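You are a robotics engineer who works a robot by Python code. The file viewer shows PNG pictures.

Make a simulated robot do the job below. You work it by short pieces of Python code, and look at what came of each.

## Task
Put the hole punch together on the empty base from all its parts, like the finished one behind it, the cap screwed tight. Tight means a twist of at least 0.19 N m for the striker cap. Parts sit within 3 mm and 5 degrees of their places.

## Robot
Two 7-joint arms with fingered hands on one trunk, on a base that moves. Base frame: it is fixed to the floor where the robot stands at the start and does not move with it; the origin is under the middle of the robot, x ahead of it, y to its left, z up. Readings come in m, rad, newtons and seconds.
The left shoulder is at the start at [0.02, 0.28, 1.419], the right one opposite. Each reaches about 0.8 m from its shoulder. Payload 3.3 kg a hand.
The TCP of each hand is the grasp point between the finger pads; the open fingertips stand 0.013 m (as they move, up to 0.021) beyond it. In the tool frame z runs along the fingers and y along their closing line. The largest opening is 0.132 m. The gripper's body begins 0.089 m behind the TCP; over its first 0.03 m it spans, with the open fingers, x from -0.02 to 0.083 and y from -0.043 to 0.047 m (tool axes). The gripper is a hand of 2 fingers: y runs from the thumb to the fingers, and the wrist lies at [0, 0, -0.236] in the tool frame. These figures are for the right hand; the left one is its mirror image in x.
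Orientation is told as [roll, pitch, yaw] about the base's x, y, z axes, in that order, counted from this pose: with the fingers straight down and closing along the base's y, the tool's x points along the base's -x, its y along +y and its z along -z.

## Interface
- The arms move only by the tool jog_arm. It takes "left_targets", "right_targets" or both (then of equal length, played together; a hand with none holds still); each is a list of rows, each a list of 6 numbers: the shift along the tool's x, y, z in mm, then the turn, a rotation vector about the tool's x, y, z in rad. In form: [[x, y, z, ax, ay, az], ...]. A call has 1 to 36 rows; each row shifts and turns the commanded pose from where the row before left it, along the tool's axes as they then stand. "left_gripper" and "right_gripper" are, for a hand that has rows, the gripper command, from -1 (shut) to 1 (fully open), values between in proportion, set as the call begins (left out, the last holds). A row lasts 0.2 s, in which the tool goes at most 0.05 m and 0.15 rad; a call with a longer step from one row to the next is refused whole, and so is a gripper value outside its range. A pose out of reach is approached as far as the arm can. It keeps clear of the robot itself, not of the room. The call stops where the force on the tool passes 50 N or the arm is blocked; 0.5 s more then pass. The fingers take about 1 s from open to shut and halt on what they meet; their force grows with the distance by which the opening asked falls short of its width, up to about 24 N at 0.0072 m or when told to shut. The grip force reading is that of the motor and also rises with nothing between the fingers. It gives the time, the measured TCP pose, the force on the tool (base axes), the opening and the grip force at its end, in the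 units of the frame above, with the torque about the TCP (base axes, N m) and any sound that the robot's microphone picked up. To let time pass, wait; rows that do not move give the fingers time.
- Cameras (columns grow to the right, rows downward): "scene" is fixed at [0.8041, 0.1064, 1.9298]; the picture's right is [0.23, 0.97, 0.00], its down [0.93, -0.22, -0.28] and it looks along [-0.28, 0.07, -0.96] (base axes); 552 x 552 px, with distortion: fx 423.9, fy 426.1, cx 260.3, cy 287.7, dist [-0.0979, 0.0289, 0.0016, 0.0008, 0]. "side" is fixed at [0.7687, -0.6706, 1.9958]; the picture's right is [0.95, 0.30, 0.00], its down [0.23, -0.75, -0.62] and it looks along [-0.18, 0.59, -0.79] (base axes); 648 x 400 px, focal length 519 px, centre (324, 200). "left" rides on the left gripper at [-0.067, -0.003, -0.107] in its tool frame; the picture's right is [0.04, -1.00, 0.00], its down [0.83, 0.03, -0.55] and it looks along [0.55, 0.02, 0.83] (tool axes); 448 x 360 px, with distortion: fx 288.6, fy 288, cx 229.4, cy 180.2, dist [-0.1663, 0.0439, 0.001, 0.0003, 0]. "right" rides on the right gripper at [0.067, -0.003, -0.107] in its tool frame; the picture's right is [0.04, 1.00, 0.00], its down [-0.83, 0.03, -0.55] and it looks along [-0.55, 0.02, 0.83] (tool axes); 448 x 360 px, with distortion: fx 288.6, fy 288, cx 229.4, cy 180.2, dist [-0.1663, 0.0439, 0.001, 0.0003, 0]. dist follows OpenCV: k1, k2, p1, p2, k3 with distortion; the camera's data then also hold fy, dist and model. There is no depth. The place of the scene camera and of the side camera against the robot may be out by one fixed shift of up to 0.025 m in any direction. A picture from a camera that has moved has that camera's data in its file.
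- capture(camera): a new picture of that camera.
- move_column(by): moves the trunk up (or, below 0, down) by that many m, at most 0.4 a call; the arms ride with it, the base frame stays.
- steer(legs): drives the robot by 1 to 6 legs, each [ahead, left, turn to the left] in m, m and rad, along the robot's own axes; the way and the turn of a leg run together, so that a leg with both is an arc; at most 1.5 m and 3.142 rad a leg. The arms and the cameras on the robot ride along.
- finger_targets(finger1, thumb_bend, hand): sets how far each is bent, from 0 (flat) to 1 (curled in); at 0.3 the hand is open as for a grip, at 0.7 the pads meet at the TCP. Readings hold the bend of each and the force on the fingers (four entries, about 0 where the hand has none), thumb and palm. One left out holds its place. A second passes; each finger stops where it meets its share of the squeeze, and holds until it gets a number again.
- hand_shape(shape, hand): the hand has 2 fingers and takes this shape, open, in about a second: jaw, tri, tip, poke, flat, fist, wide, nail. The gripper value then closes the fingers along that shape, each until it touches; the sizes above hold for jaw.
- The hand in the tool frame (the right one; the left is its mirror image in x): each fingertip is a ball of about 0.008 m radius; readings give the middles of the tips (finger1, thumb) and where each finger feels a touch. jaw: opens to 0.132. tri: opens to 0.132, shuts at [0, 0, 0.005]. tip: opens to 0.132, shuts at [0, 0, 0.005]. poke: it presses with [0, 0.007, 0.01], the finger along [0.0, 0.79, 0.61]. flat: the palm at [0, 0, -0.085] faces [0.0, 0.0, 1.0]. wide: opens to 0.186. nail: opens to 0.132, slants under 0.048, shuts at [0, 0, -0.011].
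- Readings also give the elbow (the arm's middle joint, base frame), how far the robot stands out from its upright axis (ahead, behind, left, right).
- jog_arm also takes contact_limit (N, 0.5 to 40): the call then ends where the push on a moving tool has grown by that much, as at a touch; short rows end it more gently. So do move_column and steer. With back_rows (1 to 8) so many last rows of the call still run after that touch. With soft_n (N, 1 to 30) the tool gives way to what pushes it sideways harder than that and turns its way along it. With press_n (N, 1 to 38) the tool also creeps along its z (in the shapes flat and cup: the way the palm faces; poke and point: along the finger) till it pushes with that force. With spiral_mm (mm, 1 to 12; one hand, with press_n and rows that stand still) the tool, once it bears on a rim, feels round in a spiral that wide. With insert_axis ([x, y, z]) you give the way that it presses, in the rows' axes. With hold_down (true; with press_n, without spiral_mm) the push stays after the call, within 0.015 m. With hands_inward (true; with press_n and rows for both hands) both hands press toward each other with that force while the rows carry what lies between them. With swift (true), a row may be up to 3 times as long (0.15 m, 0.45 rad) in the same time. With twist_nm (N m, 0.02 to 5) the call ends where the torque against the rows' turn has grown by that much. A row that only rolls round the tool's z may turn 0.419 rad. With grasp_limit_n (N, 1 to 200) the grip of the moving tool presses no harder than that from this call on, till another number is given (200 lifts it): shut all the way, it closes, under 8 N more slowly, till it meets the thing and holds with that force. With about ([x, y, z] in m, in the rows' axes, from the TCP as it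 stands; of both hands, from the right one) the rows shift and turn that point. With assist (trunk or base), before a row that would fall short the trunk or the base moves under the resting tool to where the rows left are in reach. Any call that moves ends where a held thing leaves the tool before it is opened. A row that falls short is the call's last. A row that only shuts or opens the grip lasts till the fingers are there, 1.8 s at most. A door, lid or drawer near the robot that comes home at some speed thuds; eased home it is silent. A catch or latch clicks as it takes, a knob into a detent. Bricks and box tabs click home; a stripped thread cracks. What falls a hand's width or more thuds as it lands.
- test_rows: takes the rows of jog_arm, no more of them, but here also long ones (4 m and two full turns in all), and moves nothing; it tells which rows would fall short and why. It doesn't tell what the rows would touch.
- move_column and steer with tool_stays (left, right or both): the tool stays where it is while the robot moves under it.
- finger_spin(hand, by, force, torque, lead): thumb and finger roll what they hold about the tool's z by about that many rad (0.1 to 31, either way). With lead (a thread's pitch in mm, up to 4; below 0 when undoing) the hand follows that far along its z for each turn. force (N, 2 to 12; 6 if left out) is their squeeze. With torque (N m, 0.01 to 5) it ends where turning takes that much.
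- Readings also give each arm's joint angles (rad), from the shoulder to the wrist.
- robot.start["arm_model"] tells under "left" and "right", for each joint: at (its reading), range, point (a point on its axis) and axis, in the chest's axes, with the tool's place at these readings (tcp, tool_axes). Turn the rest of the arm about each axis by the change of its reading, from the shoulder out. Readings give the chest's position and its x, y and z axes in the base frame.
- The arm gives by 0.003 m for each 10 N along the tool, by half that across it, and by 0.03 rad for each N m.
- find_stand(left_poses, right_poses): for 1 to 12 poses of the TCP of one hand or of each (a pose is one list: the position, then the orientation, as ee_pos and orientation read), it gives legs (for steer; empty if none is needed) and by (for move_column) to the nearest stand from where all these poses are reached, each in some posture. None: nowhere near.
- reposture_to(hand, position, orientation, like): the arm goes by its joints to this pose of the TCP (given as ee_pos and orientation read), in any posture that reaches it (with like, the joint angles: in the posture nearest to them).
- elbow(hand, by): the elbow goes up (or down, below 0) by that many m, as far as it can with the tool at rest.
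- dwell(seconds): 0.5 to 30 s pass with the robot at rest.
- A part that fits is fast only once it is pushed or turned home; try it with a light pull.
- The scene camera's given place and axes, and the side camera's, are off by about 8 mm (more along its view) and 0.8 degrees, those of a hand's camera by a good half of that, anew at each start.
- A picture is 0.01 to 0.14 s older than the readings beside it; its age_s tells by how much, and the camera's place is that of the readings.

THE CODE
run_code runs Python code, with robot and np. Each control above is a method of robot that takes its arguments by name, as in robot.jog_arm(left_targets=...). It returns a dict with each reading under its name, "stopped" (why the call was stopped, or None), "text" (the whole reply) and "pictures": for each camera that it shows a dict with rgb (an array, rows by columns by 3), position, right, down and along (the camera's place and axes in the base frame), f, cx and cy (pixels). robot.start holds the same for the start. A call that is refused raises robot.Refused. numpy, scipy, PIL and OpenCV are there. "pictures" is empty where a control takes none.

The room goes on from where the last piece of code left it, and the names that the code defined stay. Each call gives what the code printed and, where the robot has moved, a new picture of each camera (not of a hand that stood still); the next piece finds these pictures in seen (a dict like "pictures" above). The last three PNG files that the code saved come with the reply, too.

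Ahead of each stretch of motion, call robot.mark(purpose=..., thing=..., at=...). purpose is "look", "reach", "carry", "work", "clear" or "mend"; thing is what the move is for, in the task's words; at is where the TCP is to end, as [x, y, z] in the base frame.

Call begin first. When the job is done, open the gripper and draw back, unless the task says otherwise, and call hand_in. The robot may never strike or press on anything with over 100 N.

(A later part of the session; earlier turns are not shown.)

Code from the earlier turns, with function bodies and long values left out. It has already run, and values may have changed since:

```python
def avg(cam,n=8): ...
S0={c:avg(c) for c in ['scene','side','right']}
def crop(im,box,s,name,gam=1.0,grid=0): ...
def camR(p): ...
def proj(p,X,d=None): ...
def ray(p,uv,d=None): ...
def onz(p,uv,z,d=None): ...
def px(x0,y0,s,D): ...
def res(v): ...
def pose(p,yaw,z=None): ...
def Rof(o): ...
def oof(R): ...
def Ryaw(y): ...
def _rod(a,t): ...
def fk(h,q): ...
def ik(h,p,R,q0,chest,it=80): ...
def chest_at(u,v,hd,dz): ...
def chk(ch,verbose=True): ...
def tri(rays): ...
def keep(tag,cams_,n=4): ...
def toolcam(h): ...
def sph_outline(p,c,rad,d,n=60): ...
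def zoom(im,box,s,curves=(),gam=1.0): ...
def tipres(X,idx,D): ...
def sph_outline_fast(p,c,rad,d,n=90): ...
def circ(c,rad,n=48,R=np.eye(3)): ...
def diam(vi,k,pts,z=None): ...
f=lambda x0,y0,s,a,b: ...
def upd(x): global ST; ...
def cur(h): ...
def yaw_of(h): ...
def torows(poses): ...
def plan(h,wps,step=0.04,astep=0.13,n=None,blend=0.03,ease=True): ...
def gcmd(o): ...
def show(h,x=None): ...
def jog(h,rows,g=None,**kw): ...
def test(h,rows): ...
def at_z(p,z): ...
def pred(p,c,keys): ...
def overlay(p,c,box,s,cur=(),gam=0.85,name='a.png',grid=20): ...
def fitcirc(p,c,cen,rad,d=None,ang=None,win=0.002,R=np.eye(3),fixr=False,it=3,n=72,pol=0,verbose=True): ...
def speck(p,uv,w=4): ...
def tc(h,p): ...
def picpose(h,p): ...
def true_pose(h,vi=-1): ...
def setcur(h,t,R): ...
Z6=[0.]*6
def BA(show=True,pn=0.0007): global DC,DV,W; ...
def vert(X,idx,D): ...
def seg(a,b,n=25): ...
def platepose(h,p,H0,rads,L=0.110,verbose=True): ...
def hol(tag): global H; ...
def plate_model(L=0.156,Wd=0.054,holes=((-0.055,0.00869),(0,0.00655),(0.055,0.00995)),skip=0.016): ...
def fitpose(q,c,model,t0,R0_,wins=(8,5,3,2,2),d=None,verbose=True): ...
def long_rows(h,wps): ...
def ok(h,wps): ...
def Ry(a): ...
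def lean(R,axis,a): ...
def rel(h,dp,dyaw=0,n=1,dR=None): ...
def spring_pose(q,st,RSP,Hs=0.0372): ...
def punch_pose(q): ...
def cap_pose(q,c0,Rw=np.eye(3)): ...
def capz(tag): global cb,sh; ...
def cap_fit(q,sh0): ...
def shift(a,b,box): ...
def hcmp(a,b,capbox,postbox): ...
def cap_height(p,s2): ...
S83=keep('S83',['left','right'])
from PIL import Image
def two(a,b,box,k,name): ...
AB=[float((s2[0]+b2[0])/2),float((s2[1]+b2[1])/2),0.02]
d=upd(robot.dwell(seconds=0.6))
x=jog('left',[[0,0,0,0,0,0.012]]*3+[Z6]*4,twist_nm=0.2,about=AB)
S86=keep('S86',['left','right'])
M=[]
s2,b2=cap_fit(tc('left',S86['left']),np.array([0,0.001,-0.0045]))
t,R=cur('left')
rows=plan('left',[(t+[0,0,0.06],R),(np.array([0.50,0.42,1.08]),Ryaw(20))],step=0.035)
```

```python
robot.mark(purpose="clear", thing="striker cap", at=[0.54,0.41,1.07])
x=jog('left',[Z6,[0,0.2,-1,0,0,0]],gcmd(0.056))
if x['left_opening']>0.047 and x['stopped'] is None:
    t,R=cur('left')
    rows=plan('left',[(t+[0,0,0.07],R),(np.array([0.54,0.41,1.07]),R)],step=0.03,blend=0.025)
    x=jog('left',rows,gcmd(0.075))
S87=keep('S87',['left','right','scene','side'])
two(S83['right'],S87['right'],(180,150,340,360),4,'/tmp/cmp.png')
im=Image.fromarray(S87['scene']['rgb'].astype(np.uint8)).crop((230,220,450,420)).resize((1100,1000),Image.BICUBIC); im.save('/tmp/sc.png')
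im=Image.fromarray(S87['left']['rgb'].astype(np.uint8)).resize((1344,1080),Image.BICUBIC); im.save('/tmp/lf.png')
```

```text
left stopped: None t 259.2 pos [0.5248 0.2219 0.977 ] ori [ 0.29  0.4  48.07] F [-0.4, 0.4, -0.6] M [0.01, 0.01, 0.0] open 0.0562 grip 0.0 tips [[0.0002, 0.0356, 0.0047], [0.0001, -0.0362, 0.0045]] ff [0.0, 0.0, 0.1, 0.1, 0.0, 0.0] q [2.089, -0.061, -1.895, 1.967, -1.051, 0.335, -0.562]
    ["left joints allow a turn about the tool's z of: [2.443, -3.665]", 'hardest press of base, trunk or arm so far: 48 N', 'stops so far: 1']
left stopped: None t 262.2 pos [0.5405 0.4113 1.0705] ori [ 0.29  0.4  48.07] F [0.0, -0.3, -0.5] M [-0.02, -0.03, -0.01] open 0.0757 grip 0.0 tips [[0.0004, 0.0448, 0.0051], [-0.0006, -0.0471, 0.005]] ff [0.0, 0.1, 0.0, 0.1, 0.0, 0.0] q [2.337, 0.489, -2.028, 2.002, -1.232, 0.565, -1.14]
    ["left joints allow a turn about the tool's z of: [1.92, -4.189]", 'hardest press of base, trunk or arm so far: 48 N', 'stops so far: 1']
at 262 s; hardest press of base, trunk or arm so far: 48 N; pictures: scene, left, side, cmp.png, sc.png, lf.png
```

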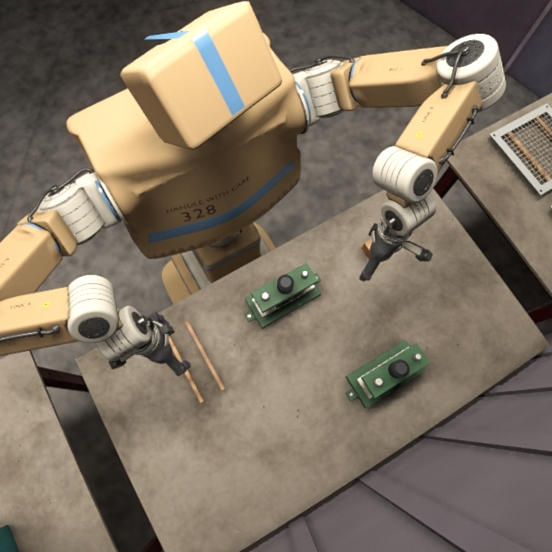

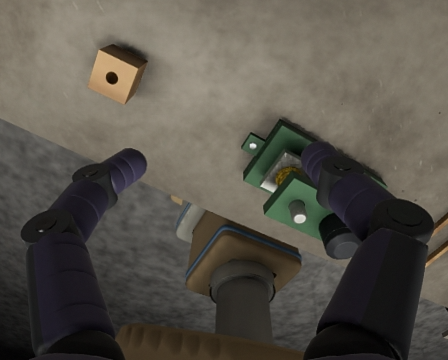

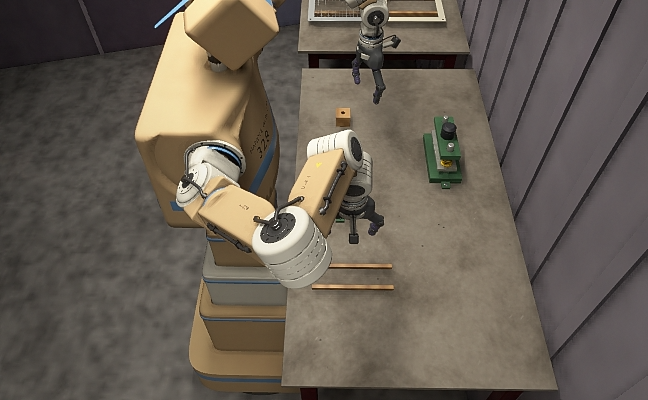

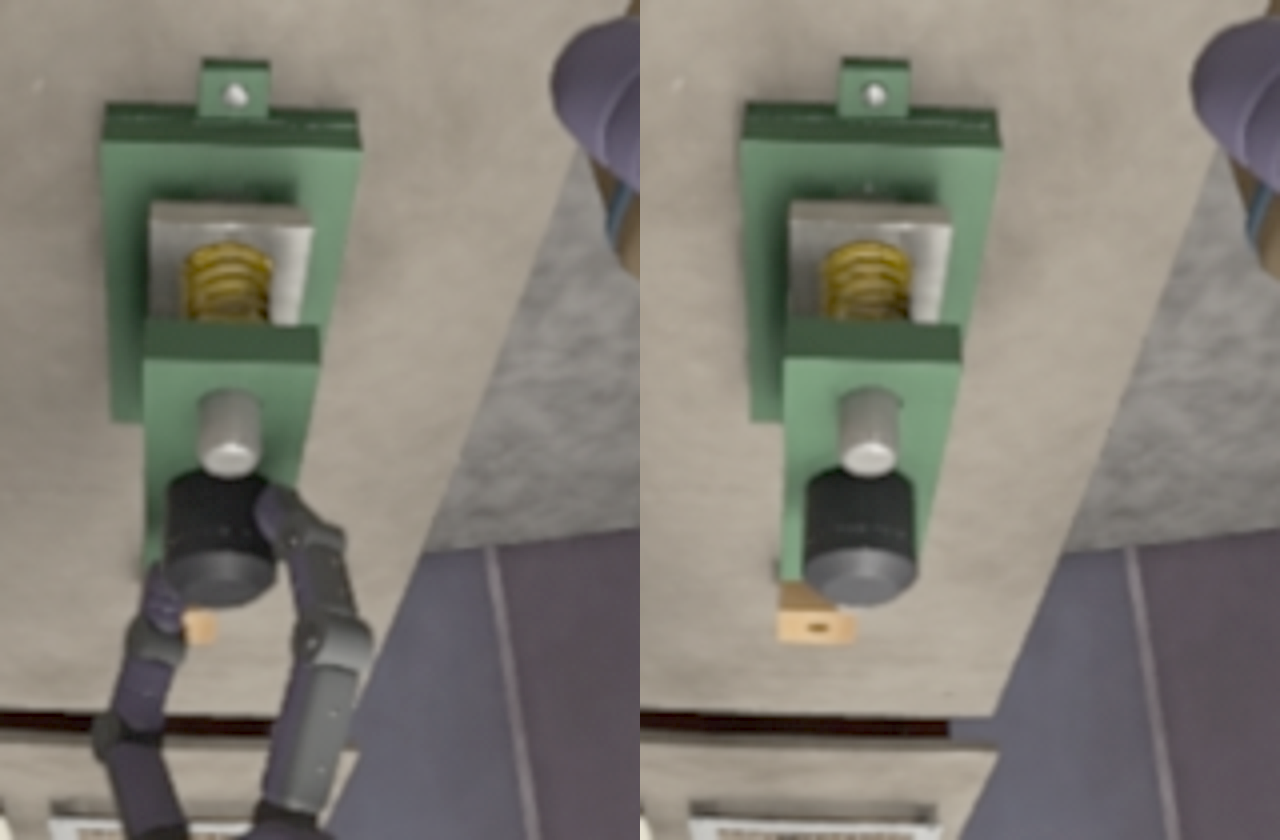

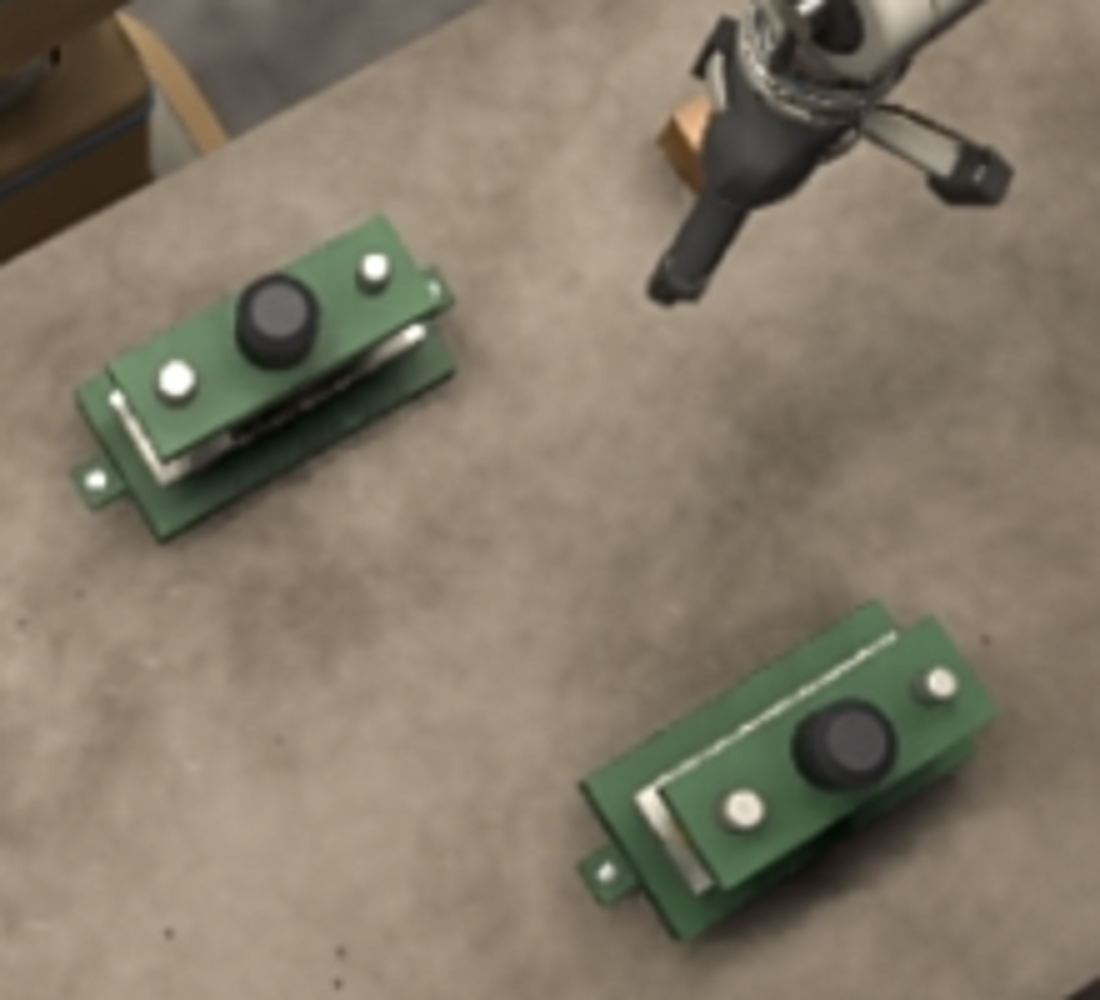

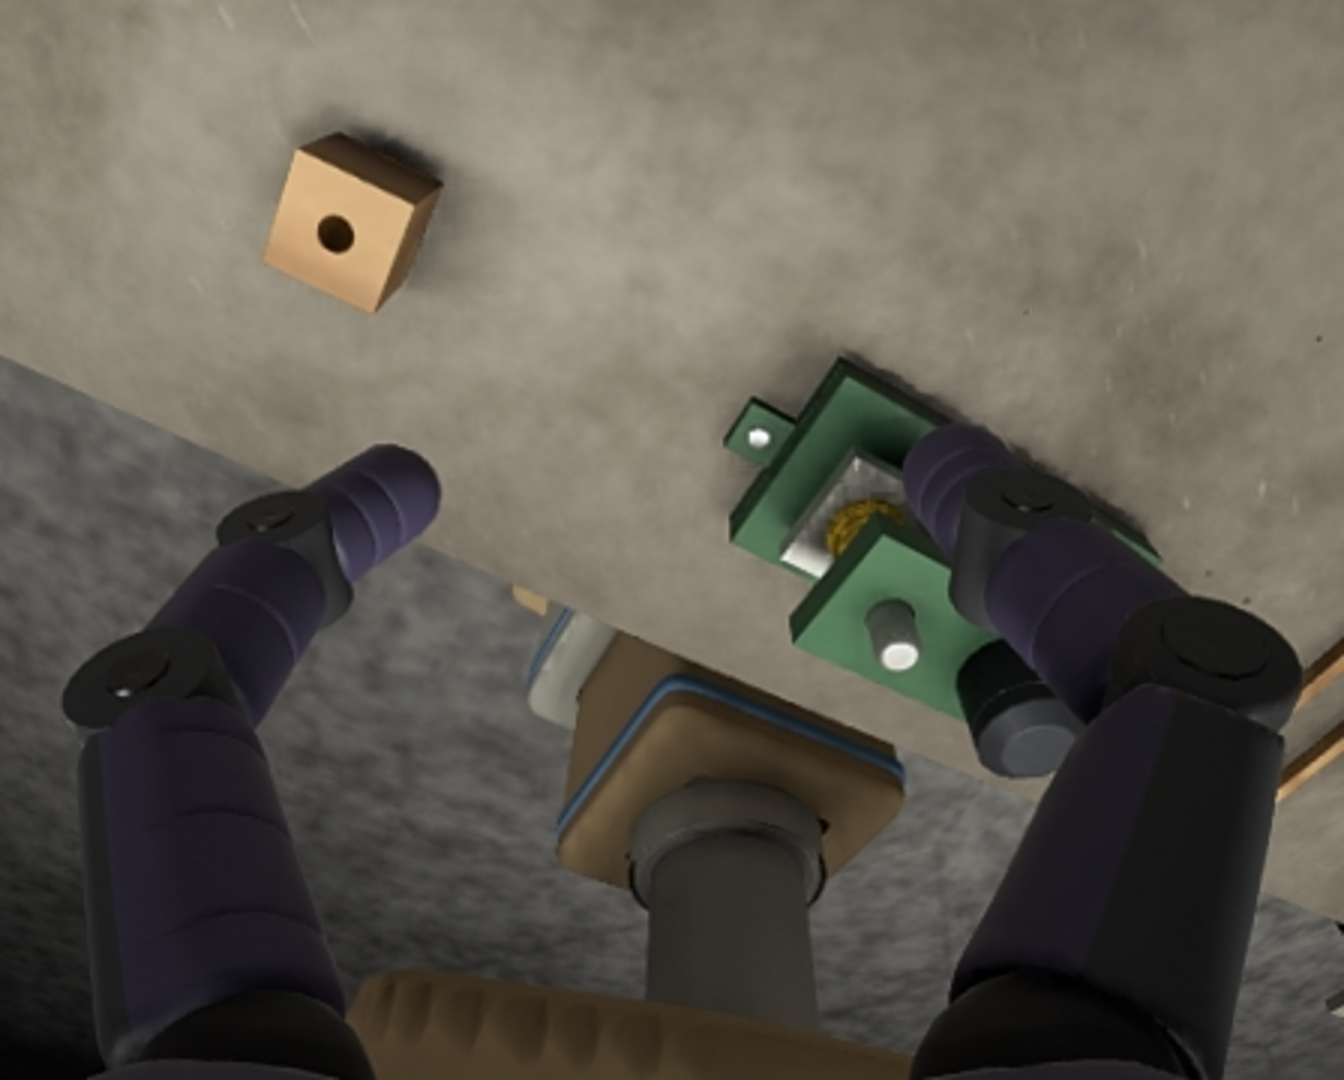

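```python
two(S0['scene'],S87['scene'],(60,150,552,552),2,'/tmp/cmp.png')
two(S0['side'],S87['side'],(260,50,580,400),2,'/tmp/cmp2.png')
```

```text
at 262 s; hardest press of base, trunk or arm so far: 48 N; pictures: cmp.png, cmp2.png
```

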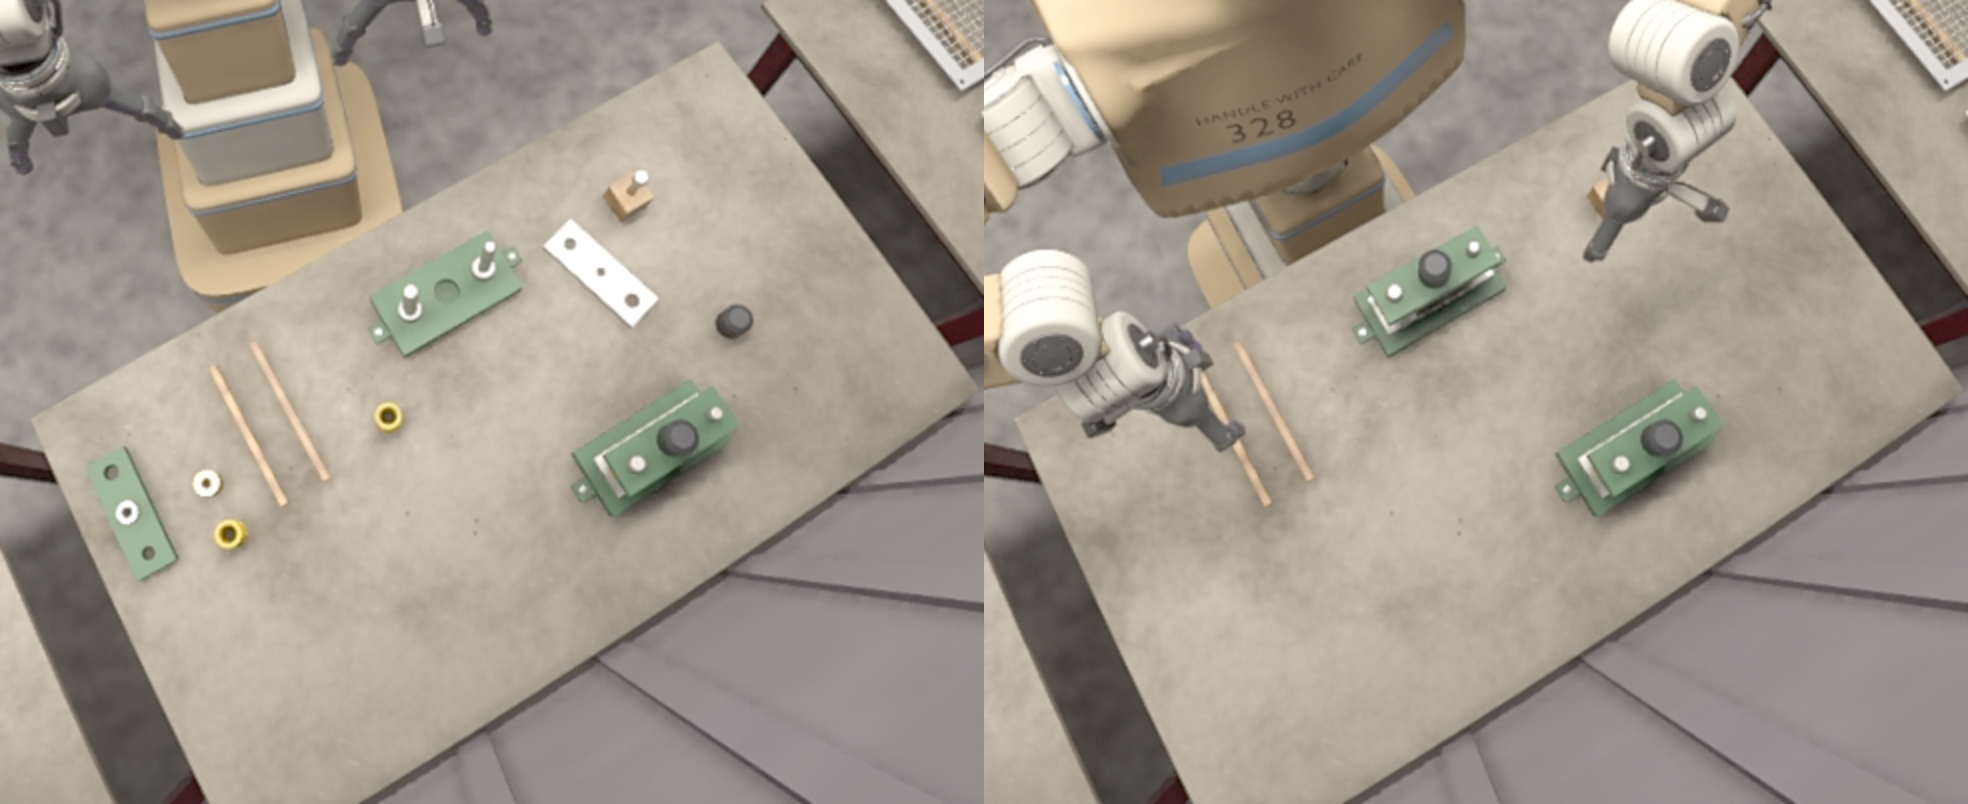

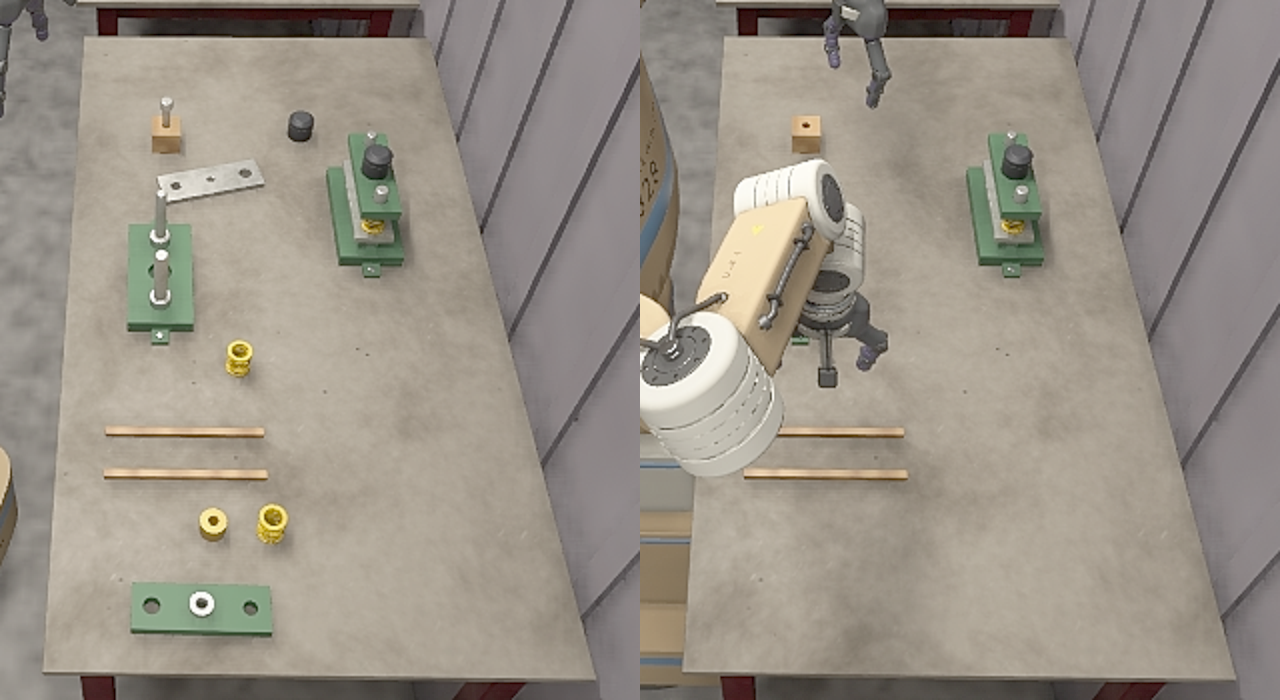

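Request:
hand_in()

```text
Handed in.
```

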